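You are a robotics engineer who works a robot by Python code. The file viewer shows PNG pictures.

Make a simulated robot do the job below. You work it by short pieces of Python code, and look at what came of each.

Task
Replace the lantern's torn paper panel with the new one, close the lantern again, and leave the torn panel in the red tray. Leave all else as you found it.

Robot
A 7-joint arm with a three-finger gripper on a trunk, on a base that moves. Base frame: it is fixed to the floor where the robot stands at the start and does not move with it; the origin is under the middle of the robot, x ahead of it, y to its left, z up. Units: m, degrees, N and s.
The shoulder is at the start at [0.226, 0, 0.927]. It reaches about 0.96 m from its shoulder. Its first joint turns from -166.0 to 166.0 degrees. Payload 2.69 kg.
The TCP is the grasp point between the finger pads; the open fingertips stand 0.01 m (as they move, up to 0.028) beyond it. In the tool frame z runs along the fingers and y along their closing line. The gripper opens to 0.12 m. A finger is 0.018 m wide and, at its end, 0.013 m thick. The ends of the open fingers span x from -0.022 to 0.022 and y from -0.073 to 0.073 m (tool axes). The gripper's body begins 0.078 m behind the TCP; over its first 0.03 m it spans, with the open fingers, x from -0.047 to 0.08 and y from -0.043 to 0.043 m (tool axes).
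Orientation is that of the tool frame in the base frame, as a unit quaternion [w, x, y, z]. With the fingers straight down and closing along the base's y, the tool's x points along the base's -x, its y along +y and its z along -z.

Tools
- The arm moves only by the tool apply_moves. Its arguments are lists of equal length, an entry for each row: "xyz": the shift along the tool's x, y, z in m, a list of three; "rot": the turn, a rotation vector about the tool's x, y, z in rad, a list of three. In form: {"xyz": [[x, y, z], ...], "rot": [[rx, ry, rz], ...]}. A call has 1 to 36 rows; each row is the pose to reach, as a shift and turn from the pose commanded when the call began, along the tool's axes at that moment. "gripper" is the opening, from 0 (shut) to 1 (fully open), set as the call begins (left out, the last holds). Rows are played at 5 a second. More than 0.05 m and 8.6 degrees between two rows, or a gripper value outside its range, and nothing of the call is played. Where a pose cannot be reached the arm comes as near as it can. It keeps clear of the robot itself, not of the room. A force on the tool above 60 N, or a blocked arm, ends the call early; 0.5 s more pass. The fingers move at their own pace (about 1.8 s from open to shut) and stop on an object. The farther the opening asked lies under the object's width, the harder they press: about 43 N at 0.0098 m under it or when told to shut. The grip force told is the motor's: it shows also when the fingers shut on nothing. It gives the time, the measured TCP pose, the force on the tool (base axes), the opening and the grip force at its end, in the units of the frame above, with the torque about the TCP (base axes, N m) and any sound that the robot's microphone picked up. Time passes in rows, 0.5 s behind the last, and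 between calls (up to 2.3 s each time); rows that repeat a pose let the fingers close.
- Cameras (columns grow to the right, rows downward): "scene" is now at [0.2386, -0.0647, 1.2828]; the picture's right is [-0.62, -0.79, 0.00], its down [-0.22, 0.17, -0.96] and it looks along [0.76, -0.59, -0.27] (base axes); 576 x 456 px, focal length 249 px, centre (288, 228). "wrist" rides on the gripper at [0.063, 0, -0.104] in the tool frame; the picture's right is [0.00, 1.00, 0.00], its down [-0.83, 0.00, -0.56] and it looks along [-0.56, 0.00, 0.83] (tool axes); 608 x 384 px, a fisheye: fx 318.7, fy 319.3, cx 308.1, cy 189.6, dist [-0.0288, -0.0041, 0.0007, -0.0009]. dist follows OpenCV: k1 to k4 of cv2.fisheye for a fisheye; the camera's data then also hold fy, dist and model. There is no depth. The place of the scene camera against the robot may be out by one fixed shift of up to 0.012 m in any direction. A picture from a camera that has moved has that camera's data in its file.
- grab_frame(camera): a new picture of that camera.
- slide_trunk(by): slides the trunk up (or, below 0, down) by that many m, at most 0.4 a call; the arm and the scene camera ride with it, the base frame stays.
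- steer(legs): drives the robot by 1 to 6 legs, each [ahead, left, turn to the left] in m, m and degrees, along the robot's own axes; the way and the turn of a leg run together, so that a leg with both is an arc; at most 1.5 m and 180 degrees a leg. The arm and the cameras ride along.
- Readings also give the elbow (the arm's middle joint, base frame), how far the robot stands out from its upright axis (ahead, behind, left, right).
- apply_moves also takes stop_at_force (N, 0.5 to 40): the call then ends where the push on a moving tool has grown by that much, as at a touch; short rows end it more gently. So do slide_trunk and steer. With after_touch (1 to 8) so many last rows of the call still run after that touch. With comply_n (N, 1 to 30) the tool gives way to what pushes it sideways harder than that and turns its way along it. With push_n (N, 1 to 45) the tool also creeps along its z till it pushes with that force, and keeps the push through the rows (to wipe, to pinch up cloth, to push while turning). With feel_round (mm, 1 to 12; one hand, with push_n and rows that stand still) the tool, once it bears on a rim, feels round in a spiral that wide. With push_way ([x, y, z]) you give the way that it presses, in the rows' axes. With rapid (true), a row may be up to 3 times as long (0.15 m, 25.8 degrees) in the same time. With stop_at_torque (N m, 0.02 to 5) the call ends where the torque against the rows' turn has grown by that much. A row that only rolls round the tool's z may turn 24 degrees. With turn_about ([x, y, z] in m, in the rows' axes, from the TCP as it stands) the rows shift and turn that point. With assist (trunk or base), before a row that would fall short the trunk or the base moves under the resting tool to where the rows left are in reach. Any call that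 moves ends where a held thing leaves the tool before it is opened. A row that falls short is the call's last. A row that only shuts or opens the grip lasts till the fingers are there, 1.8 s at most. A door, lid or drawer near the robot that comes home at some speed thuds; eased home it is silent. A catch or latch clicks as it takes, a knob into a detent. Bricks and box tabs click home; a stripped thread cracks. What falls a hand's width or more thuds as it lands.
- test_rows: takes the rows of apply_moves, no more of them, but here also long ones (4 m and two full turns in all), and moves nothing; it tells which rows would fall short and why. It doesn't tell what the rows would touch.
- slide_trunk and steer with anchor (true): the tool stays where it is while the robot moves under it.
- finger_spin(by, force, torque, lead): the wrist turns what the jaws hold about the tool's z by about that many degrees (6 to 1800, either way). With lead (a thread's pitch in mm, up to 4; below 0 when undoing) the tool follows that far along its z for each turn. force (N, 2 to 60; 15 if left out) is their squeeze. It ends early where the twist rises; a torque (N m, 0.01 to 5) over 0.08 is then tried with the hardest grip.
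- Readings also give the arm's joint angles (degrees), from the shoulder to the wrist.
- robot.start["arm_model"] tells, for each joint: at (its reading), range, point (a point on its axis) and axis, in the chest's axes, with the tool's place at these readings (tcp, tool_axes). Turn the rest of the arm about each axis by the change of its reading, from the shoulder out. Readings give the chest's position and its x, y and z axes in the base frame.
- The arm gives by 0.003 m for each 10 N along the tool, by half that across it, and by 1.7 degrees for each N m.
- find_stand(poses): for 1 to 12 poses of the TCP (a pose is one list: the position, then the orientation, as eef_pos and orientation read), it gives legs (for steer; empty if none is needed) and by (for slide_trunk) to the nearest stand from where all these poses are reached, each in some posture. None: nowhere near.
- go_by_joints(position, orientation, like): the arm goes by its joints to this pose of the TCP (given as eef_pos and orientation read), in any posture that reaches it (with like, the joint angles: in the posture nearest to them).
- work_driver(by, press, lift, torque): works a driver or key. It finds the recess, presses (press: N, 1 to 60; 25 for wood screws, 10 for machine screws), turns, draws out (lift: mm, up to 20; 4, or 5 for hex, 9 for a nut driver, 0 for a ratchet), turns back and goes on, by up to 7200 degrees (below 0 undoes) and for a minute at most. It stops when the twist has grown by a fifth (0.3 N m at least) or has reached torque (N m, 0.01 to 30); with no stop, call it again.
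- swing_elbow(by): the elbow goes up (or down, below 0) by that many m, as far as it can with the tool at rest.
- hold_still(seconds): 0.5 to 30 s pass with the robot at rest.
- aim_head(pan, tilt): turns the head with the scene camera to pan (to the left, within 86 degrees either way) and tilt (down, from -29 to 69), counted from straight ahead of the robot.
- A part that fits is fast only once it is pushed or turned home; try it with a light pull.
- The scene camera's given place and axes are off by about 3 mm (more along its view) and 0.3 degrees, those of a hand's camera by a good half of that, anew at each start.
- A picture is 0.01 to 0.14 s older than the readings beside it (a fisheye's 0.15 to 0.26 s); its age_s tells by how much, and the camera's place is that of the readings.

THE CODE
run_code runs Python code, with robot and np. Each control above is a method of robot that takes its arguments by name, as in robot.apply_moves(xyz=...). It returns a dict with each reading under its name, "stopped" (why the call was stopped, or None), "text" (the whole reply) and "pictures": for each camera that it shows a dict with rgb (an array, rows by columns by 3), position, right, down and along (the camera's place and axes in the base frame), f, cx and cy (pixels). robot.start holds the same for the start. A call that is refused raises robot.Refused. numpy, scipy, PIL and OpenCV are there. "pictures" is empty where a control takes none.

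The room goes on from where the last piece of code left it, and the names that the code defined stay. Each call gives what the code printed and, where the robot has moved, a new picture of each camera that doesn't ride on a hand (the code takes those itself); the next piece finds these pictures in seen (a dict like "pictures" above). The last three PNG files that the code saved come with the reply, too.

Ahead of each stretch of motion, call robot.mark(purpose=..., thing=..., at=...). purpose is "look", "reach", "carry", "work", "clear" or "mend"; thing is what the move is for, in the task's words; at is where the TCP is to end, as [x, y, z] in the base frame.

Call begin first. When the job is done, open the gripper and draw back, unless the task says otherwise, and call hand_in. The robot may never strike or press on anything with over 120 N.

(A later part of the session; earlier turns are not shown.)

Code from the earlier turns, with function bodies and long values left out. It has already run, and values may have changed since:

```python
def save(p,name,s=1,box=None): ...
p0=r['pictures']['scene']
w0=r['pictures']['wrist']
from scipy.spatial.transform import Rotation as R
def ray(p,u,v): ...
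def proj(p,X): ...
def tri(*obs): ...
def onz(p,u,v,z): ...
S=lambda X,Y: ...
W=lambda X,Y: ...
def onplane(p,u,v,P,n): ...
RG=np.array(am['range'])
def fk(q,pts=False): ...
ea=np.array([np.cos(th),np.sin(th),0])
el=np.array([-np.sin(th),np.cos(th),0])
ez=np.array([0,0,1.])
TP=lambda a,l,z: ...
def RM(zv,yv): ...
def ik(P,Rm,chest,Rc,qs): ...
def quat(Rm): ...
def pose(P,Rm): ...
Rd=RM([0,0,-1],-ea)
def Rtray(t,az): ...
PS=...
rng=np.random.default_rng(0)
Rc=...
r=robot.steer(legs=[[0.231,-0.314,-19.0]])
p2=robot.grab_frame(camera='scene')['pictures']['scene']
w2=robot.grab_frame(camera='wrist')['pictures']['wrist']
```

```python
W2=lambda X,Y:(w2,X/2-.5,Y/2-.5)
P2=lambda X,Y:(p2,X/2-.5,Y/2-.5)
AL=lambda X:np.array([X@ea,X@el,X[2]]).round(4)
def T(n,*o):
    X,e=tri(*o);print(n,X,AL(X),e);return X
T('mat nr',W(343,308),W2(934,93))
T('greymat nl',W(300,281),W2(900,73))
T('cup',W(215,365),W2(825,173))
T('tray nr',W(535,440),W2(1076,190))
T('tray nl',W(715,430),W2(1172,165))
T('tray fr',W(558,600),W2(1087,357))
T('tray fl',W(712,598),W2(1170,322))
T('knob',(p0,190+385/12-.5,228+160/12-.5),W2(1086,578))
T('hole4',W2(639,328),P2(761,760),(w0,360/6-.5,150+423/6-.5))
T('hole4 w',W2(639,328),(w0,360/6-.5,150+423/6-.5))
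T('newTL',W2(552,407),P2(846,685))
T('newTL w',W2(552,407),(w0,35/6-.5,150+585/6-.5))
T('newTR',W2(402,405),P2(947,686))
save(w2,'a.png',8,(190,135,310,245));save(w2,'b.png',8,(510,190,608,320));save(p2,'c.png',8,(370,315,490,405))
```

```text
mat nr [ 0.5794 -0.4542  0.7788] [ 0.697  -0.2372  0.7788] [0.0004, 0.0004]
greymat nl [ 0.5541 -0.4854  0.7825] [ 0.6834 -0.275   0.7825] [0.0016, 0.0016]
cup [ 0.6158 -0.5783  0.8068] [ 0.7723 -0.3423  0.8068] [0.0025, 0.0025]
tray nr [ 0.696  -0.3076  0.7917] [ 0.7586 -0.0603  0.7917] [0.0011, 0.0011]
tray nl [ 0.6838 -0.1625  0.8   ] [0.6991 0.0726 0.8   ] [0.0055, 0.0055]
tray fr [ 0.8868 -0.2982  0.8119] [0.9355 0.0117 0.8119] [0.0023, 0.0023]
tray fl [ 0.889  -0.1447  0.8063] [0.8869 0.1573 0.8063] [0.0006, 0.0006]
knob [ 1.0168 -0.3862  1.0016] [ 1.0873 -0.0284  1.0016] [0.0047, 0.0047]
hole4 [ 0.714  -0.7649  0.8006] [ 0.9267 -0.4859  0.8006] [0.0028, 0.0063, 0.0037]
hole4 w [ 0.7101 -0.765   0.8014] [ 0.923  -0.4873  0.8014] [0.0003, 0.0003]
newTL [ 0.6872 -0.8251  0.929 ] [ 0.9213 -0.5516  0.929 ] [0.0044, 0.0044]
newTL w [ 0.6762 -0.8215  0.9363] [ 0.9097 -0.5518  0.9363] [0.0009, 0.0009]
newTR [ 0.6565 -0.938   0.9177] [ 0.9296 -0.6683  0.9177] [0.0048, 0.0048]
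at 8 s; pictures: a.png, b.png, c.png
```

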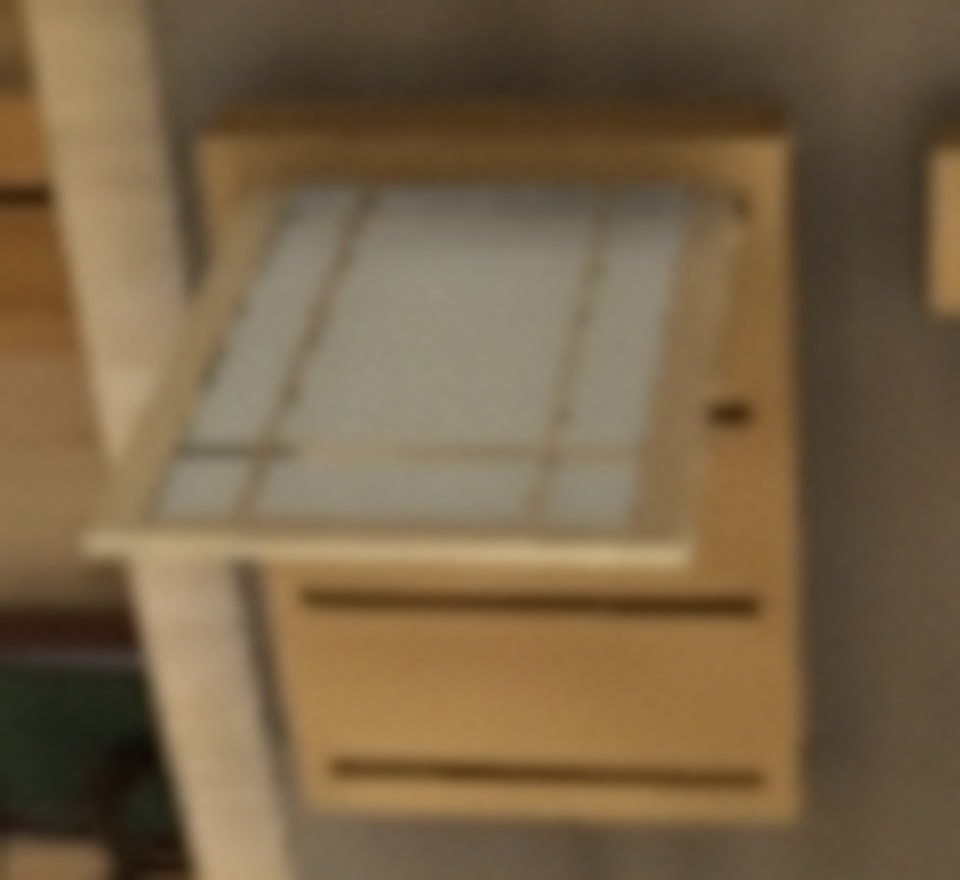

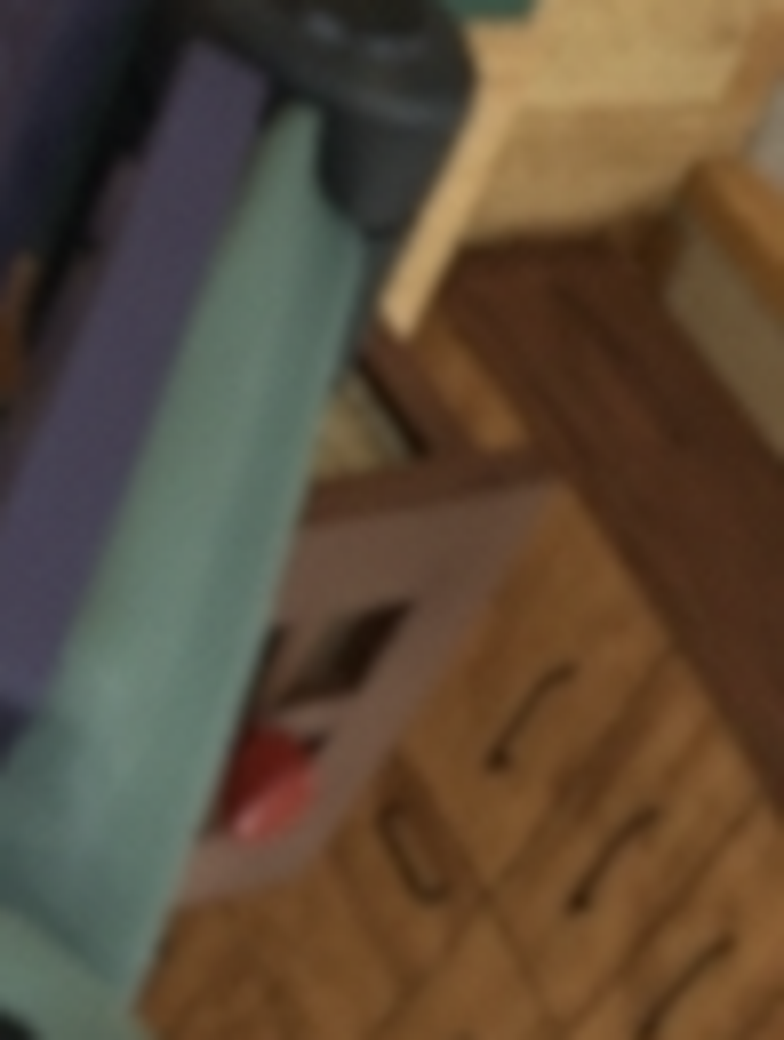

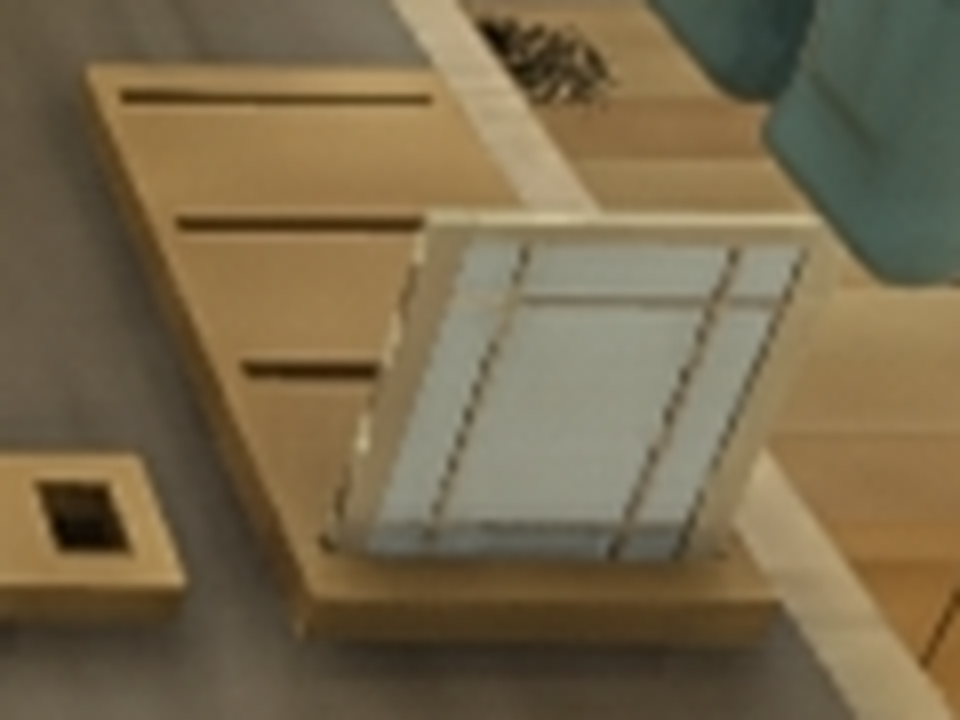

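```python
from scipy.spatial.transform import Slerp
state={'r':r}
def cur():
    r=state['r'];w,x,y,z=r['orientation']
    return np.array(r['eef_pos'],float),R.from_quat([x,y,z,w]).as_matrix()
def rows(wps,step=0.035,dstep=6.5,ease=True,blend=0,start=None):
    P0,Rm0=start if start is not None else cur()
    Ps=[P0]+[np.array(w[0],float) for w in wps];Rs=[Rm0]+[w[1] for w in wps]
    d=[max(np.linalg.norm(Ps[i+1]-Ps[i])/step,np.degrees(R.from_matrix(Rs[i].T@Rs[i+1]).magnitude())/dstep,1e-6) for i in range(len(wps))]
    s=np.r_[0,np.cumsum(d)];L=s[-1]
    if ease and L>2:
        n=int(np.ceil(L+1.6));v=np.ones(n);v[0]=v[-1]=0.4;v[1]=v[-2]=0.8
    else:
        n=max(1,int(np.ceil(L)));v=np.ones(n)
    u=np.minimum(np.cumsum(v)/v.sum()*L,L)
    sl=Slerp(s,R.from_matrix(np.array(Rs)));Ps=np.array(Ps)
    def at(x): return np.array([np.interp(x,s,Ps[:,k]) for k in range(3)])
    xyz=[];rot=[]
    for x in u:
        b=min(blend,x,L-x)
        P=np.mean([at(x+e) for e in np.linspace(-b,b,9)],0)
        xyz.append((Rm0.T@(P-P0)).tolist());rot.append(R.from_matrix(Rm0.T@sl(x).as_matrix()).as_rotvec().tolist())
    return xyz,rot
def show(r):
    P,Rm=cur()
    print('stopped:',r['stopped'],'| AL',AL(P),'F',r['contact_force'],'M',r['moment'],'gap',r['finger_gap'],r['finger_force'],'q',r['joint angles'])
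    extra=[l for l in r['text'].split('\n') if l.split(':')[0] not in ('time_s','eef_pos','orientation','contact_force','moment','finger_gap','finger_force','joint angles','elbow','robot x, y, heading','stands out','chest position','chest axes','head pan, tilt')]
    print('   ',extra,'z',Rm[:,2].round(3),'y',Rm[:,1].round(3))
def go(wps,hold=0,step=0.035,dstep=6.5,ease=True,blend=0,start=None,**kw):
    xyz,rot=rows(wps,step,dstep,ease,blend,start)
    xyz+= [xyz[-1]]*hold;rot+=[rot[-1]]*hold
    r=robot.apply_moves(xyz=xyz,rot=rot,**kw);state['r']=r;show(r);return r
def test(wps,**kw):
    xyz,rot=rows(wps,**kw);t=robot.test_rows(xyz=xyz,rot=rot);print(len(xyz),t['text']);return t
def pics(): return robot.grab_frame(camera='scene')['pictures']['scene'],robot.grab_frame(camera='wrist')['pictures']['wrist']
wp=[(TP(1.06,-0.085,1.10),Rd)]
t=test(wp);print(t.keys())
```

```text
18 every row is in reach
dict_keys(['stopped', 'text', 'every row is in reach', 'pictures'])
at 8 s; pictures: scene
```

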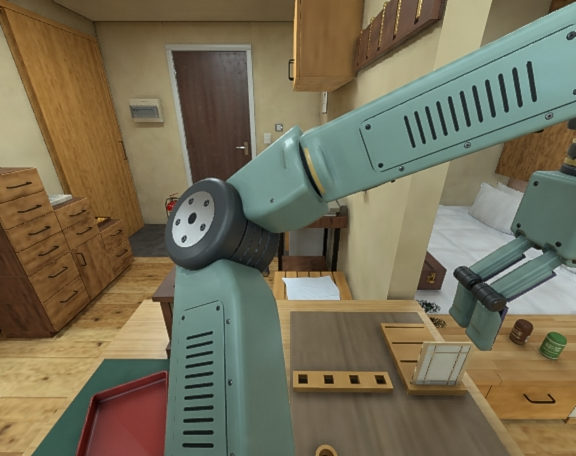

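```python
robot.mark(purpose="reach",thing="lantern cap knob",at=TP(1.06,-0.085,1.10).tolist())
r=go(wp,gripper=0.6)
p3,w3=pics();save(p3,'a.png',2);save(w3,'b.png',2)
```

```text
stopped: None | AL [ 1.0579 -0.0858  1.1013] F [0.3, 0.2, 0.1] M [0.0, 0.0, 0.0] gap 0.0716 0.1 q [-50.7, 114.0, 75.0, 59.4, 75.2, 114.5, 75.0]
    ["joints allow a turn about the tool's z of: [90.0, -250.0]", 'trunk travel left (down, up): [-0.603, 0.01]'] z [-0.004 -0.001 -1.   ] y [-0.945  0.328  0.004]
at 12 s; pictures: scene, a.png, b.png
```

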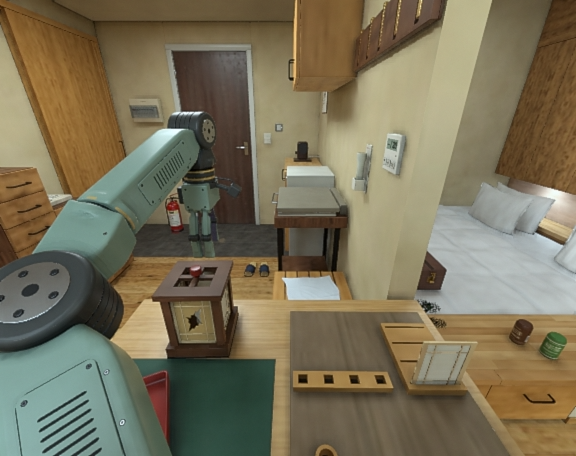

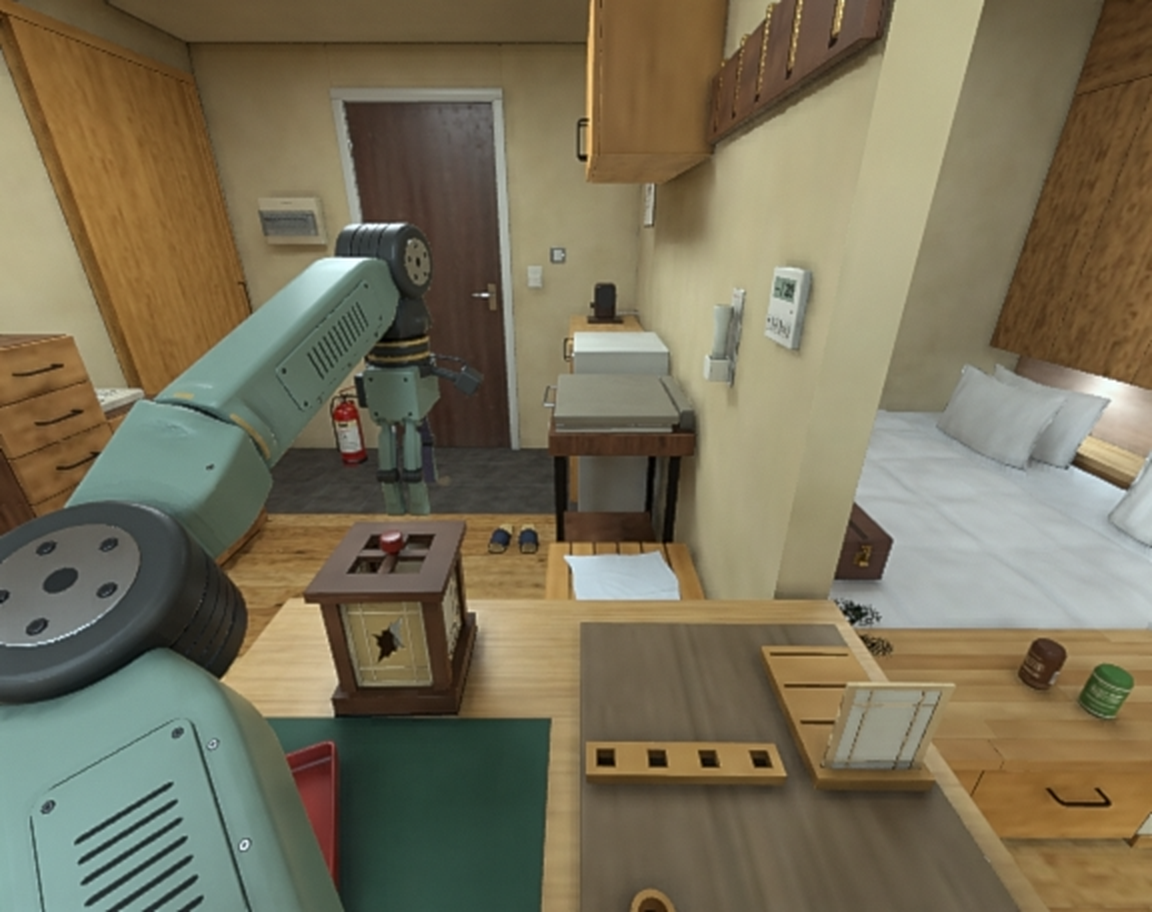

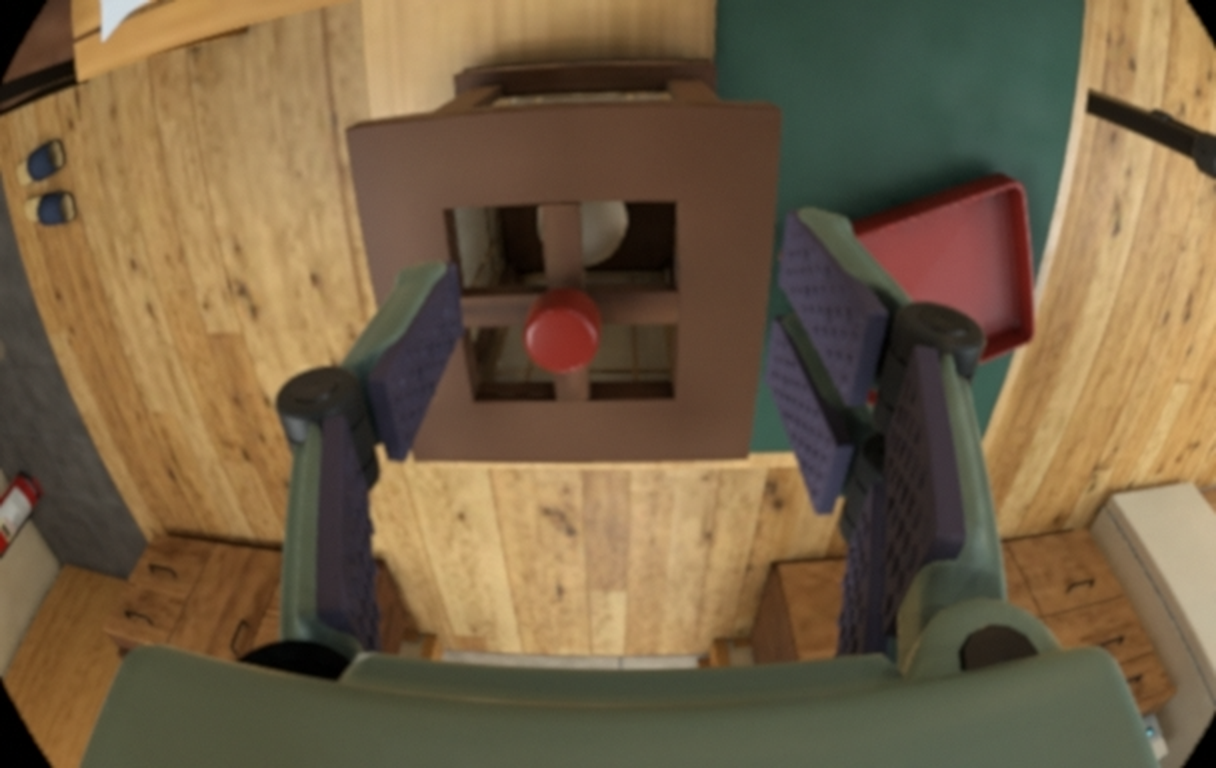

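```python
W3=lambda X,Y:(w3,X/2-.5,Y/2-.5)
T('cap nl w',W3(749,457),(w2,510+560/8-.5,190+482/8-.5))
T('cap nl s',W3(749,457),P2(305,592))
T('cap nr s',W3(780,106),P2(441,591))
T('cap fr s',W3(347,130),P2(466,521))
T('cap fl s',W3(414,460),P2(353,522))
T('knob top s',W3(562,339),P2(391,537))
T('knob top w',W3(562,339),(w2,510+280/8-.5,190+805/8-.5))
for z in (0.975,0.985,0.995):
    c=[AL(onz(*W3(*xy),z)) for xy in [(749,457),(780,106),(347,130),(414,460)]]
    print(z,c,np.mean(c,0),[round(np.linalg.norm(c[i]-c[(i+1)%4]),4) for i in range(4)])
save(p3,'a.png',10,(140,250,250,365));save(w3,'b.png',4,(160,20,410,245))
```

```text
cap nl w [ 0.9547 -0.2914  0.9859] [0.9974 0.0405 0.9859] [0.0011, 0.0011]
cap nl s [ 0.9557 -0.2892  0.9913] [0.9976 0.0429 0.9913] [0.0044, 0.0044]
cap nr s [ 0.9092 -0.4373  0.9916] [ 1.0026 -0.1122  0.9916] [0.0041, 0.0041]
cap fr s [ 1.0522 -0.4837  0.9944] [ 1.1529 -0.1087  0.9944] [0.0025, 0.0025]
cap fl s [ 1.1079 -0.3324  0.9868] [1.1555 0.0525 0.9868] [0.0061, 0.0061]
knob top s [ 1.0063 -0.3863  1.0145] [ 1.0774 -0.032   1.0145] [0.0042, 0.0042]
knob top w [ 1.0069 -0.3881  1.0073] [ 1.0786 -0.0335  1.0073] [0.0008, 0.0008]
0.975 [array([0.9936, 0.0512, 0.975 ]), array([ 0.9992, -0.1138,  0.975 ]), array([ 1.162 , -0.1079,  0.975 ]), array([1.1588, 0.0547, 0.975 ])] [ 1.0784  -0.02895  0.975  ] [np.float64(0.1651), np.float64(0.1629), np.float64(0.1626), np.float64(0.1652)]
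0.985 [array([0.9964, 0.0425, 0.985 ]), array([ 1.0018, -0.1153,  0.985 ]), array([ 1.1575, -0.1096,  0.985 ]), array([1.1544, 0.0459, 0.985 ])] [ 1.077525 -0.034125  0.985   ] [np.float64(0.1579), np.float64(0.1558), np.float64(0.1555), np.float64(0.158)]
0.995 [array([0.9994, 0.0339, 0.995 ]), array([ 1.0044, -0.1167,  0.995 ]), array([ 1.1531, -0.1113,  0.995 ]), array([1.1502, 0.0371, 0.995 ])] [ 1.076775 -0.03925   0.995   ] [np.float64(0.1507), np.float64(0.1488), np.float64(0.1484), np.float64(0.1508)]
at 12 s; pictures: a.png, b.png
```

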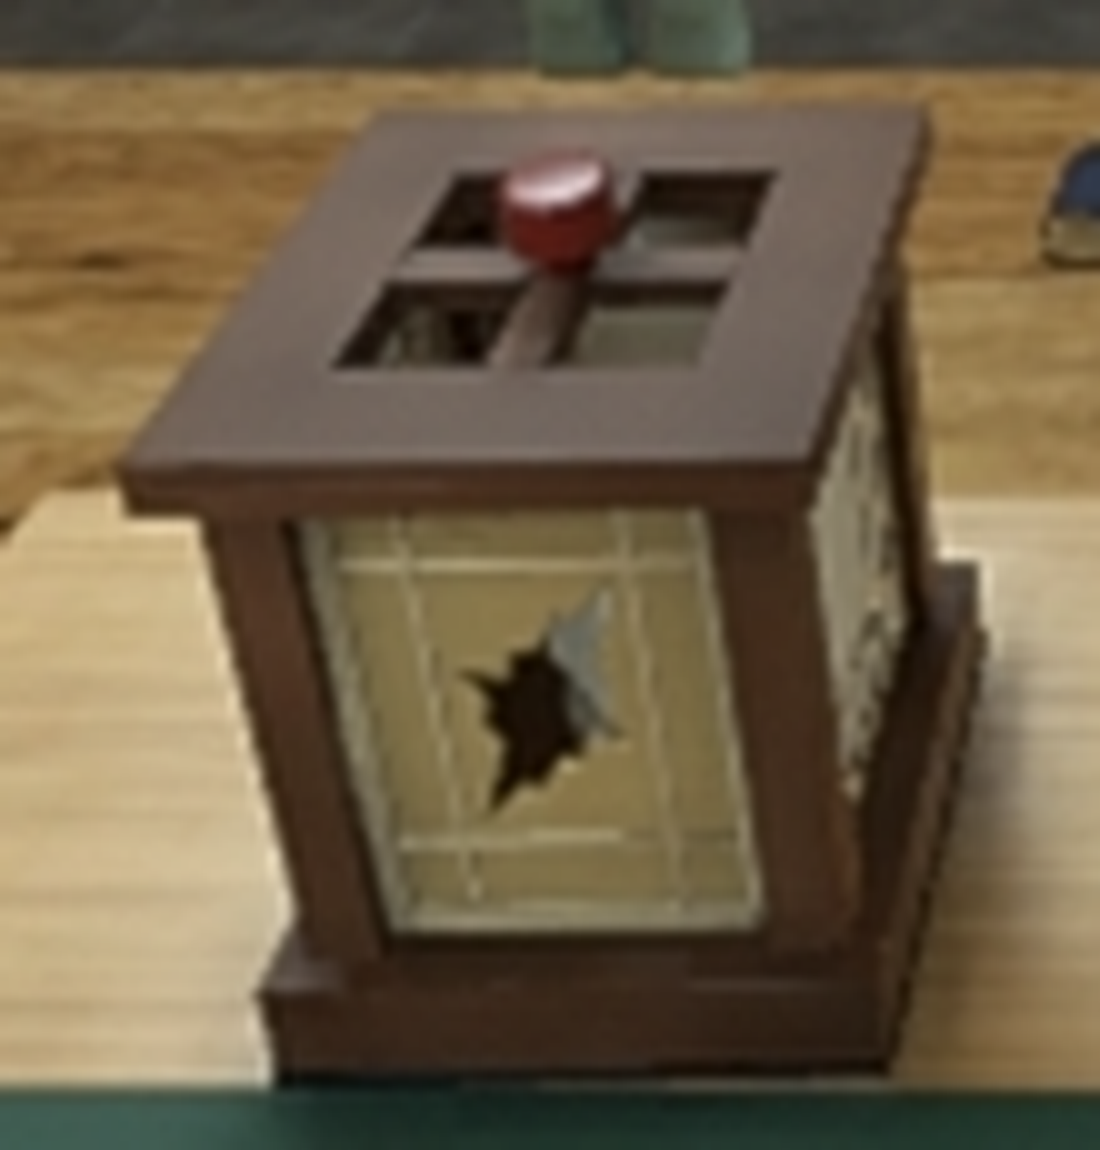

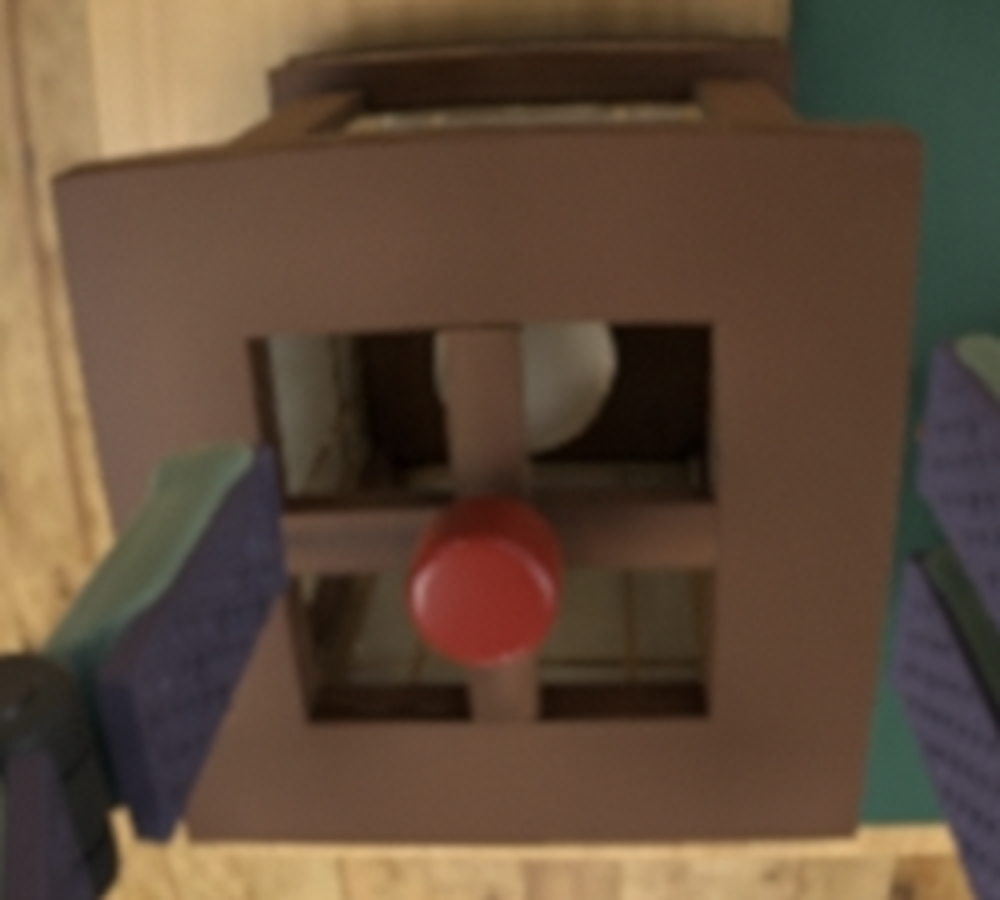

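```python
def tool_of(X):
    P,Rm=cur();return (Rm.T@(X-P)).round(4)
P,Rm=cur()
for xy in [(456,263),(464,335),(404,460),(385,385)]:
    print(xy,tool_of(onplane(*W3(*xy),P-Rm[:,1]*0.0358,Rm[:,1])))
for xy in [(786,215),(779,275),(772,320),(766,378),(820,513),(866,318)]:
    print(xy,tool_of(onplane(*W3(*xy),P+Rm[:,1]*0.0358,Rm[:,1])))
print(tool_of(w3['position']),Rm.T@w3['along'],Rm.T@w3['right'])
r0=robot.start;P=np.array(r0['eef_pos']);Rm=RM([0,0,-1],[0,1,0])
for xy,s in [((332,297),-1),((349,365),-1),((915,247),1),((901,318),1)]:
    print(xy,(Rm.T@(onplane(*W(*xy),P+s*Rm[:,1]*0.06,Rm[:,1])-P)).round(4))
# knob size
for z in (1.005,1.01,1.015):
    print(z,[AL(onz(w3,160+x/4-.5,20+y/4-.5,z)) for x,y in [(411,600),(557,600),(485,538),(485,665)]])
```

```text
(456, 263) [ 0.0092 -0.0358  0.0196]
(464, 335) [-0.0083 -0.0357  0.0186]
(404, 460) [-0.0039 -0.0358 -0.0294]
(385, 385) [ 0.011  -0.0358 -0.0295]
(786, 215) [0.0184 0.0358 0.0256]
(779, 275) [0.0039 0.0358 0.0254]
(772, 320) [-0.0084  0.0358  0.0263]
(766, 378) [-0.0234  0.0358  0.0241]
(820, 513) [-0.0188  0.0358 -0.0269]
(866, 318) [ 0.0204  0.0358 -0.0254]
[ 0.0622 -0.0013 -0.1044] [-0.55771213  0.00195671  0.83004556] [ 3.21548564e-03  1.00004960e+00 -2.45545306e-04]
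(332, 297) [ 0.0086 -0.06    0.009 ]
(349, 365) [-0.0091 -0.06    0.0097]
(915, 247) [0.0226 0.06   0.0047]
(901, 318) [0.0069 0.06   0.004 ]
1.005 [array([ 1.0918, -0.031 ,  1.005 ]), array([ 1.065 , -0.0309,  1.005 ]), array([ 1.0777, -0.0437,  1.005 ]), array([ 1.0788, -0.0168,  1.005 ])]
1.01 [array([ 1.091 , -0.0339,  1.01  ]), array([ 1.0649, -0.0338,  1.01  ]), array([ 1.0772, -0.0463,  1.01  ]), array([ 1.0782, -0.0201,  1.01  ])]
1.015 [array([ 1.0902, -0.0368,  1.015 ]), array([ 1.0648, -0.0367,  1.015 ]), array([ 1.0768, -0.0489,  1.015 ]), array([ 1.0778, -0.0234,  1.015 ])]
at 12 s; pictures: none, as the robot has not moved
```

```python
def Rdown(deg):
    h=np.array([np.cos(np.radians(deg)),np.sin(np.radians(deg)),0]);return RM([0,0,-1],-h)
RL=Rdown(-17.7)
Pk=TP(1.0765,-0.034,1.016)
robot.mark(purpose="reach",thing="lantern cap knob",at=Pk.tolist())
r=go([(Pk+[0,0,0.035],RL),(Pk,RL)],step=0.022,blend=0.7,gripper=0.42)
p4,w4=pics();save(w4,'b.png',2);save(p4,'a.png',8,(140,215,250,330))
print(proj(w4,TP(1.0775,-0.034,1.010))*2)
```

```text
stopped: None | AL [ 1.0782 -0.034   1.0143] F [0.1, -0.5, -0.3] M [0.01, 0.0, 0.0] gap 0.0508 0.0 q [-53.8, 106.9, 79.1, 60.8, 80.1, 107.3, 78.5]
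    ["joints allow a turn about the tool's z of: [90.0, -250.0]", 'trunk travel left (down, up): [-0.603, 0.01]'] z [ 0.002  0.001 -1.   ] y [-0.952  0.306 -0.001]
[621.38793268 333.26872445]
at 14 s; pictures: scene, b.png, a.png
```

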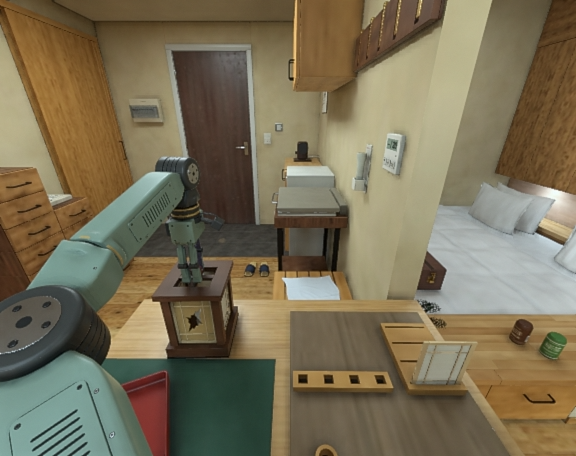

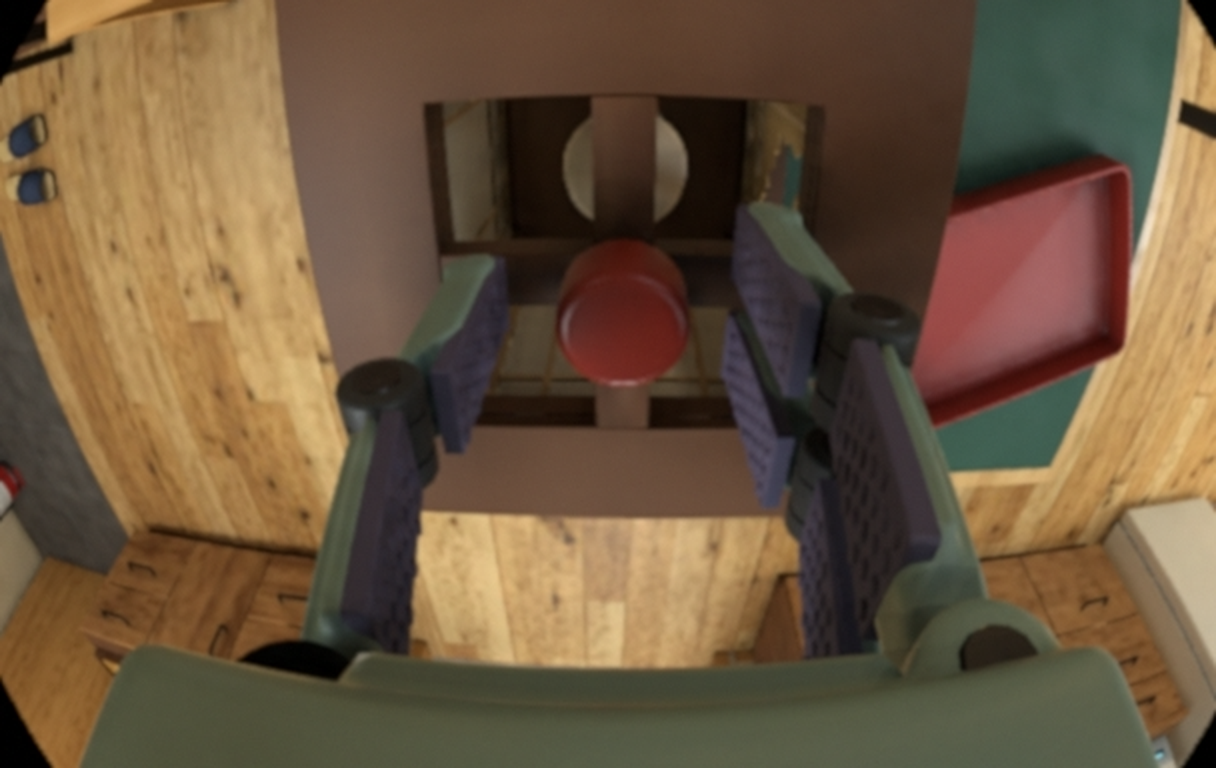

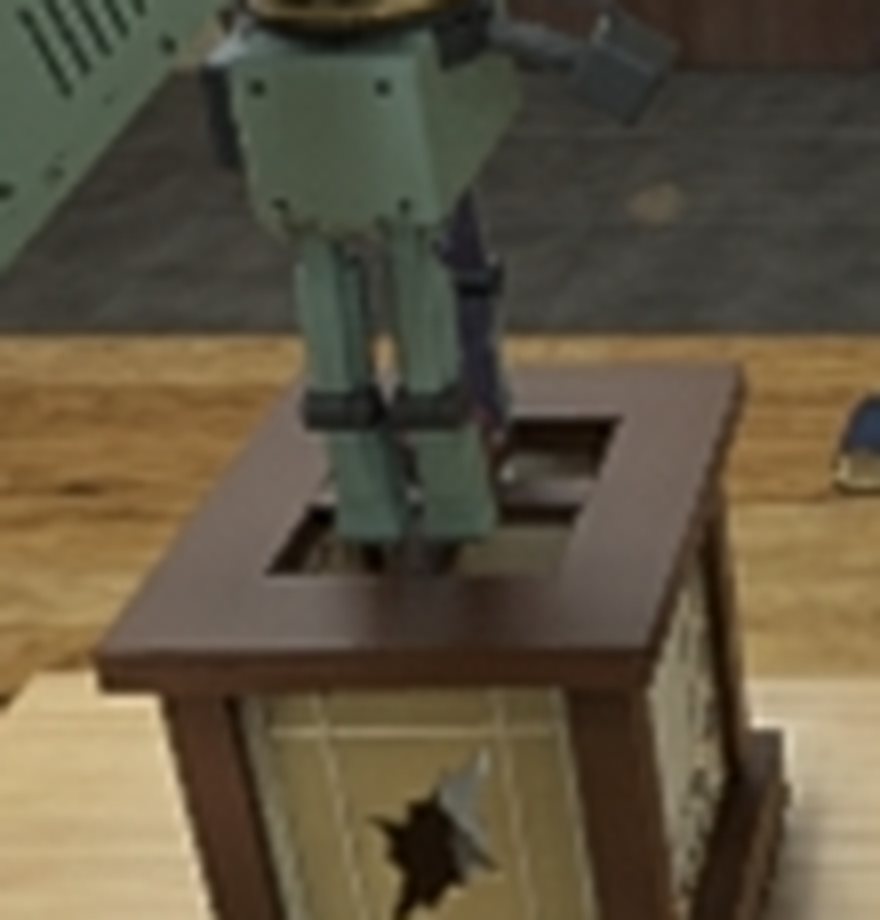

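```python
W4=lambda X,Y:(w4,X/2-.5,Y/2-.5)
W3z=lambda X,Y:(w3,160+X/4-.5,20+Y/4-.5)
T('knob top',W3z(484,601),W4(623,327))
a1=T('win far-right',W3z(247,338),W4(423,103))
a2=T('win near-right',W3z(714,323),W4(826,106))
T('bar right near',W3z(522,325),W4(656,96))
T('bar left near',W3z(538,720),W4(648,428))
T('bar left far',W3z(472,721),W4(598,427))
P,Rm=cur();print(AL(P))
```

```text
knob top [ 1.0042 -0.3923  1.0166] [ 1.0774 -0.0384  1.0166] [0.0008, 0.0008]
win far-right [ 1.0341 -0.4423  0.984 ] [ 1.1222 -0.0757  0.984 ] [0.0007, 0.0007]
win near-right [ 0.9528 -0.4175  0.9905] [ 1.0372 -0.0791  0.9905] [0.0002, 0.0002]
bar right near [ 0.9861 -0.4267  0.9845] [ 1.0717 -0.0768  0.9845] [0.0002, 0.0002]
bar left near [ 1.012 -0.346  0.987] [1.0695 0.0079 0.987 ] [0.0007, 0.0007]
bar left far [ 1.0236 -0.3532  0.9911] [1.0828 0.005  0.9911] [0.001, 0.001]
[ 1.0782 -0.034   1.0143]
at 14 s; pictures: none, as the robot has not moved
```

```python
state['cmd']=(TP(1.0786,-0.0332,1.0147),RL)
def go(wps,hold=0,step=0.035,dstep=6.5,ease=True,blend=0,**kw):
    st=state.get('cmd') or cur()
    xyz,rot=rows(wps,step,dstep,ease,blend,st)
    xyz+= [xyz[-1]]*hold;rot+=[rot[-1]]*hold
    r=robot.apply_moves(xyz=xyz,rot=rot,**kw);state['r']=r
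    state['cmd']=None if (r['stopped'] or 'push_n' in kw or 'comply_n' in kw) else (np.array(wps[-1][0],float),wps[-1][1])
    show(r);return r
def test(wps,**kw):
    xyz,rot=rows(wps,start=state.get('cmd'),**kw);t=robot.test_rows(xyz=xyz,rot=rot);print(len(xyz),t['text']);return t
Pk=TP(1.0778,-0.0358,1.0195)
r=go([(Pk,RL)],hold=5,gripper=0.0)
Pk_meas=cur()
p5,w5=pics();save(w5,'b.png',2)
```

```text
stopped: None | AL [ 1.0773 -0.037   1.0196] F [0.2, -0.2, -0.5] M [-0.02, -0.02, 0.0] gap 0.0276 42.5 q [-53.7, 107.3, 78.8, 60.7, 79.8, 107.7, 78.2]
    ['mean force: [-0.39, 0.0, 0.09]', "joints allow a turn about the tool's z of: [90.0, -250.0]", 'trunk travel left (down, up): [-0.603, 0.01]'] z [ 0.003 -0.    -1.   ] y [-0.953  0.303 -0.003]
at 15 s; pictures: scene, b.png
```

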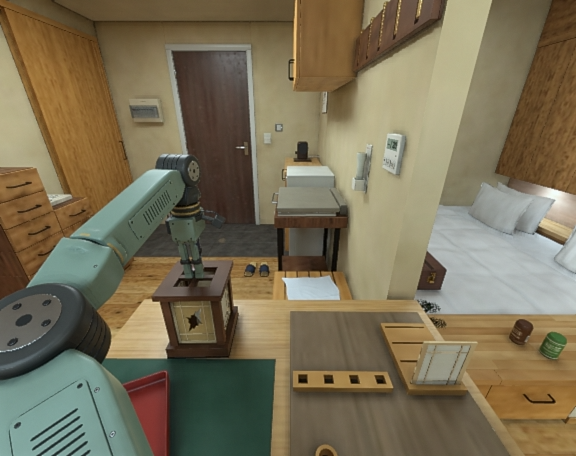

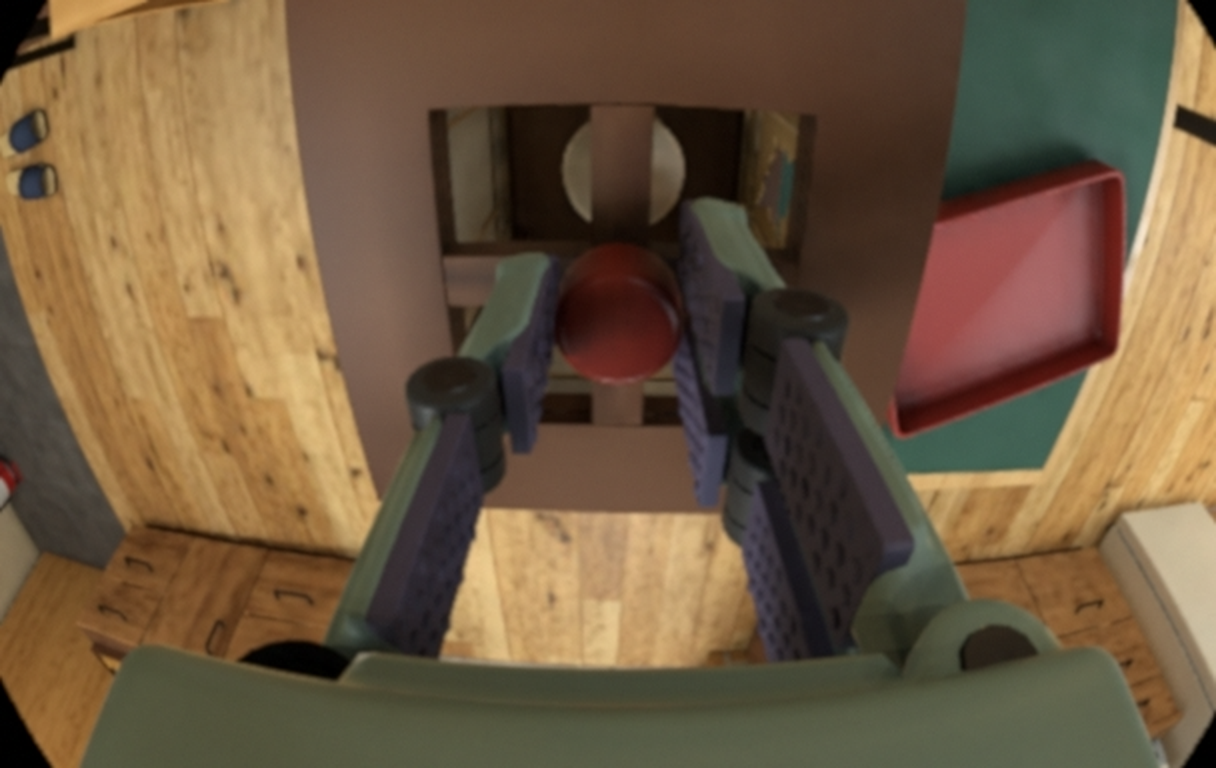

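```python
robot.mark(purpose="carry",thing="lantern cap",at=(Pk+[0,0,0.045]).tolist())
r=go([(Pk+[0,0,0.045],RL)],step=0.01,stop_at_force=12)
p6,w6=pics();save(w6,'b.png',2);save(p6,'a.png',8,(140,235,250,365))
```

```text
stopped: None | AL [ 1.0788 -0.0375  1.0643] F [-0.4, 0.1, -1.8] M [0.0, 0.01, 0.02] gap 0.0276 43.2 q [-50.7, 111.1, 78.2, 53.7, 79.0, 111.3, 81.3]
    ["joints allow a turn about the tool's z of: [90.0, -250.0]", 'trunk travel left (down, up): [-0.603, 0.01]'] z [ 0.003 -0.    -1.   ] y [-0.952  0.306 -0.003]
at 18 s; pictures: scene, b.png, a.png
```

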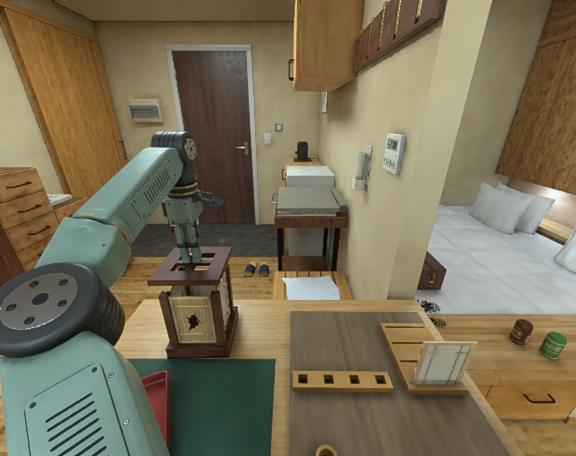

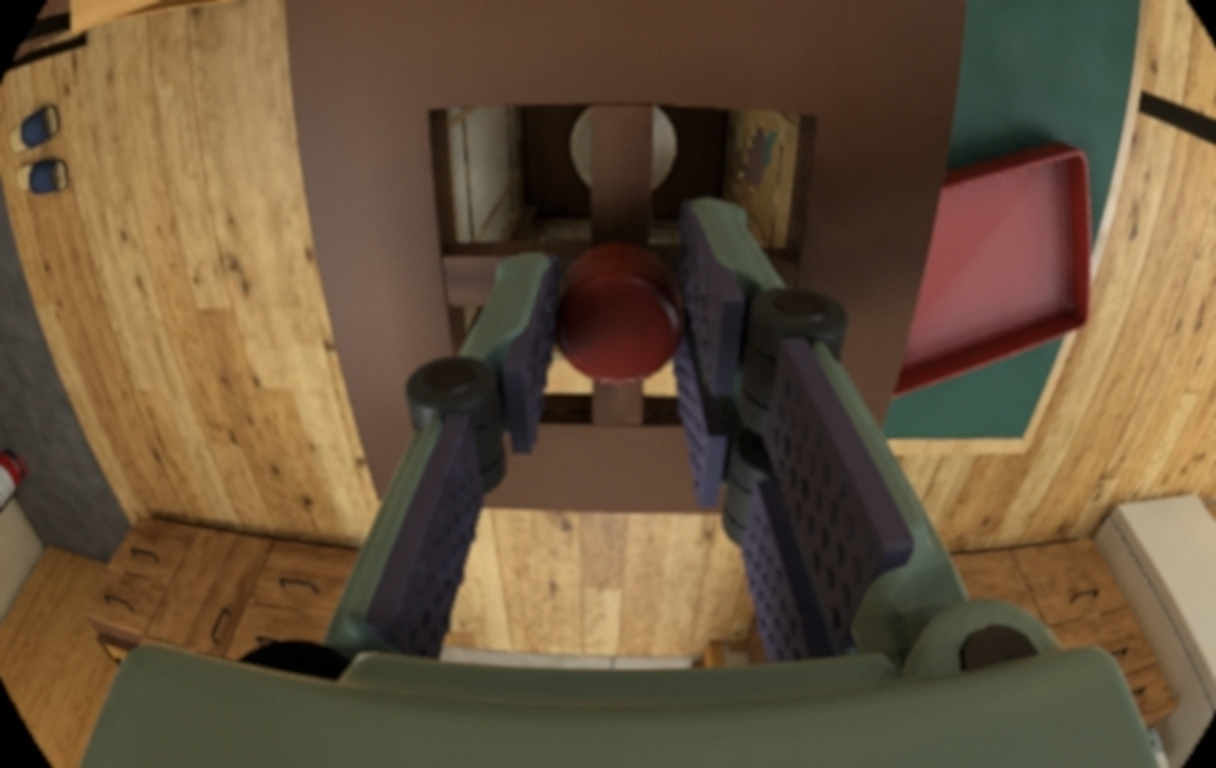

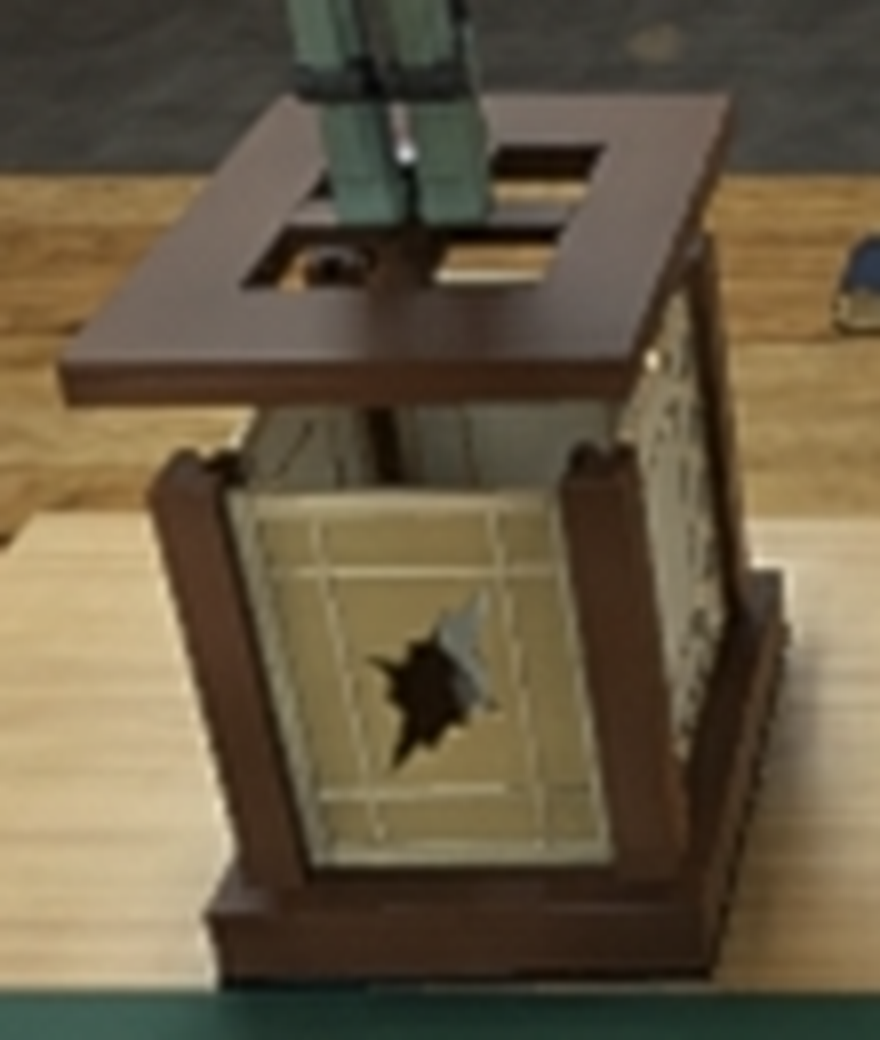

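```python
W5=lambda X,Y:(w5,X/2-.5,Y/2-.5)
W6=lambda X,Y:(w6,X/2-.5,Y/2-.5)
save(w5,'a.png',7,(435,70,575,230));save(w0,'b.png',9,(258,205,368,310))
for z in (0.80,0.81,0.82):
    print(z,'w0',[AL(onz(*W(X,Y),z))[:2] for X,Y in [(530,455),(719,444),(712,604),(560,605)]])
    print(z,'w5',[AL(onz(*W5(X,Y),z))[:2] for X,Y in [(1128,172),(1119,352),(896,440)]])
print('mat',AL(onz(*W6(1024,438),0.78)),AL(onz(*W(850,457),0.78)),T('m',W6(1024,438),W(850,457)))
```

```text
0.8 w0 [array([ 0.7671, -0.0616]), array([0.7053, 0.0777]), array([0.9032, 0.1657]), array([0.9557, 0.0181])]
0.8 w5 [array([ 0.7425, -0.0594]), array([0.6878, 0.0774]), array([0.8752, 0.1609])]
0.81 w0 [array([ 0.7585, -0.0627]), array([0.6983, 0.0729]), array([0.8911, 0.1587]), array([0.9422, 0.015 ])]
0.81 w5 [array([ 0.7529, -0.0607]), array([0.6998, 0.072 ]), array([0.8814, 0.1528])]
0.82 w0 [array([ 0.7498, -0.064 ]), array([0.6911, 0.0682]), array([0.8789, 0.1517]), array([0.9287, 0.0117])]
0.82 w5 [array([ 0.7633, -0.0619]), array([0.712 , 0.0664]), array([0.8877, 0.1447])]
m [ 0.7241 -0.0326  0.7827] [0.6942 0.2086 0.7827] [0.0017, 0.0017]
mat [0.6905 0.2129 0.78  ] [0.6952 0.2085 0.78  ] [ 0.7241 -0.0326  0.7827]
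at 18 s; pictures: a.png, b.png
```

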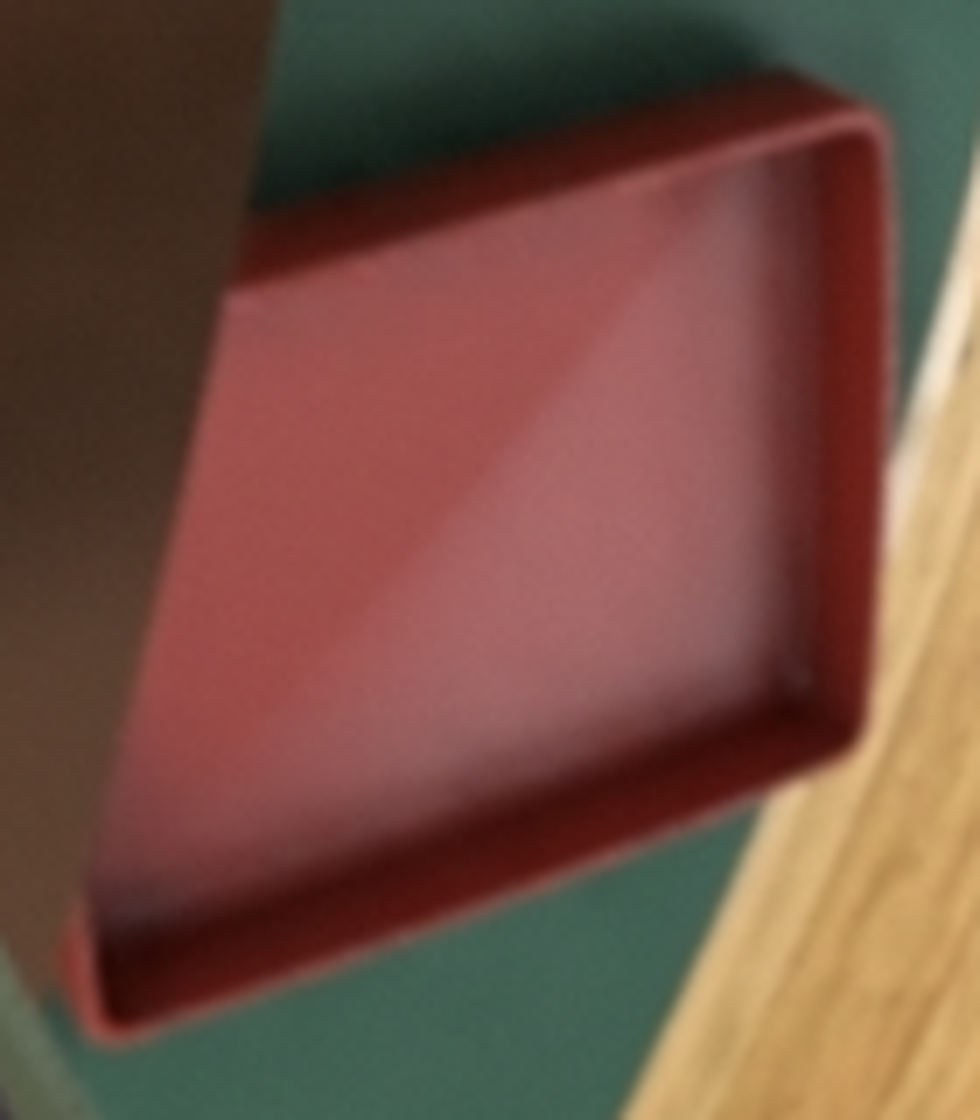

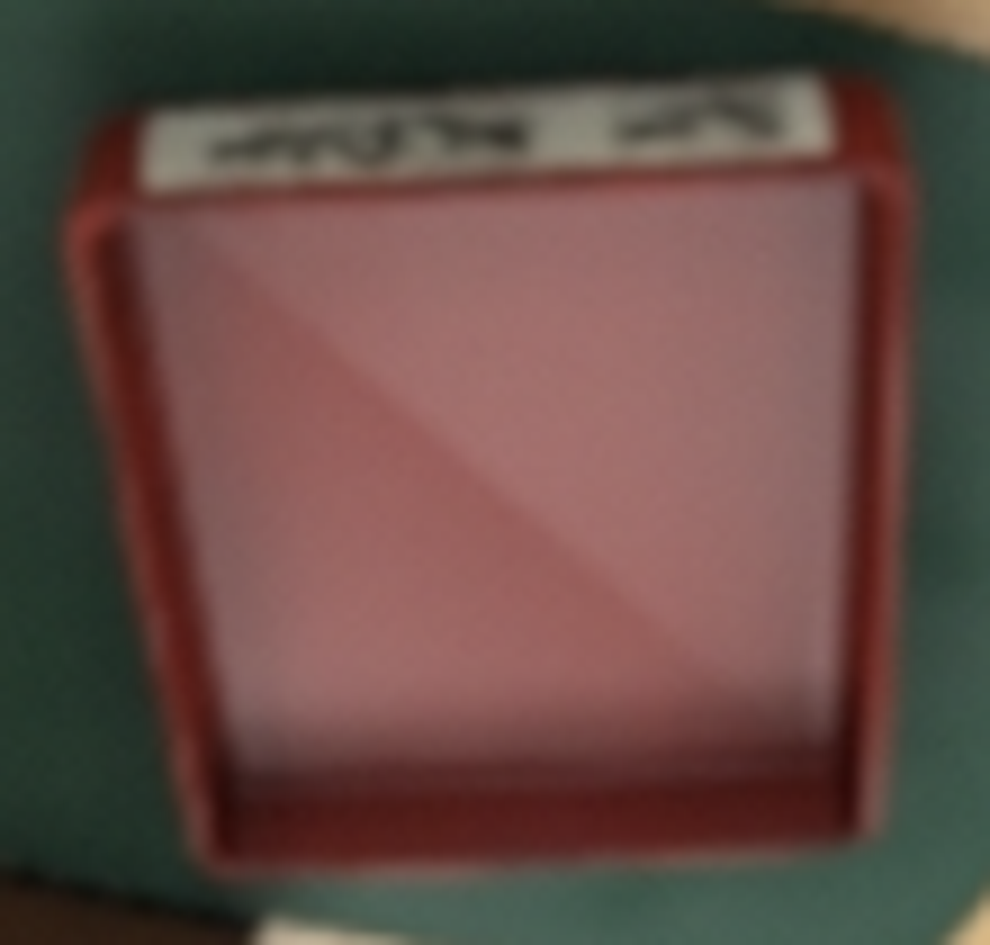

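```python
Pc=TP(0.872,-0.155,0.828)
robot.mark(purpose="carry",thing="lantern cap",at=Pc.tolist())
wp=[(TP(0.885,-0.145,1.064),RL),(Pc+[0,0,0.028],RL)]
t=test(wp,blend=1.3)
if t.get('every row is in reach') is not None or 'every row' in t['text']:
    r=go(wp,blend=1.3)
    p7,w7=pics();save(w7,'b.png',2);save(p7,'a.png',4,(120,250,330,456))
```

```text
14 every row is in reach
stopped: None | AL [ 0.8745 -0.1561  0.8537] F [0.4, -0.3, -2.3] M [0.03, 0.0, -0.02] gap 0.0276 42.8 q [-80.2, 95.7, 82.3, 126.3, 81.0, 92.7, 42.0]
    ["joints allow a turn about the tool's z of: [130.0, -200.0]", 'trunk travel left (down, up): [-0.603, 0.01]'] z [ 0.003 -0.    -1.   ] y [-0.952  0.306 -0.003]
at 21 s; pictures: scene, b.png, a.png
```

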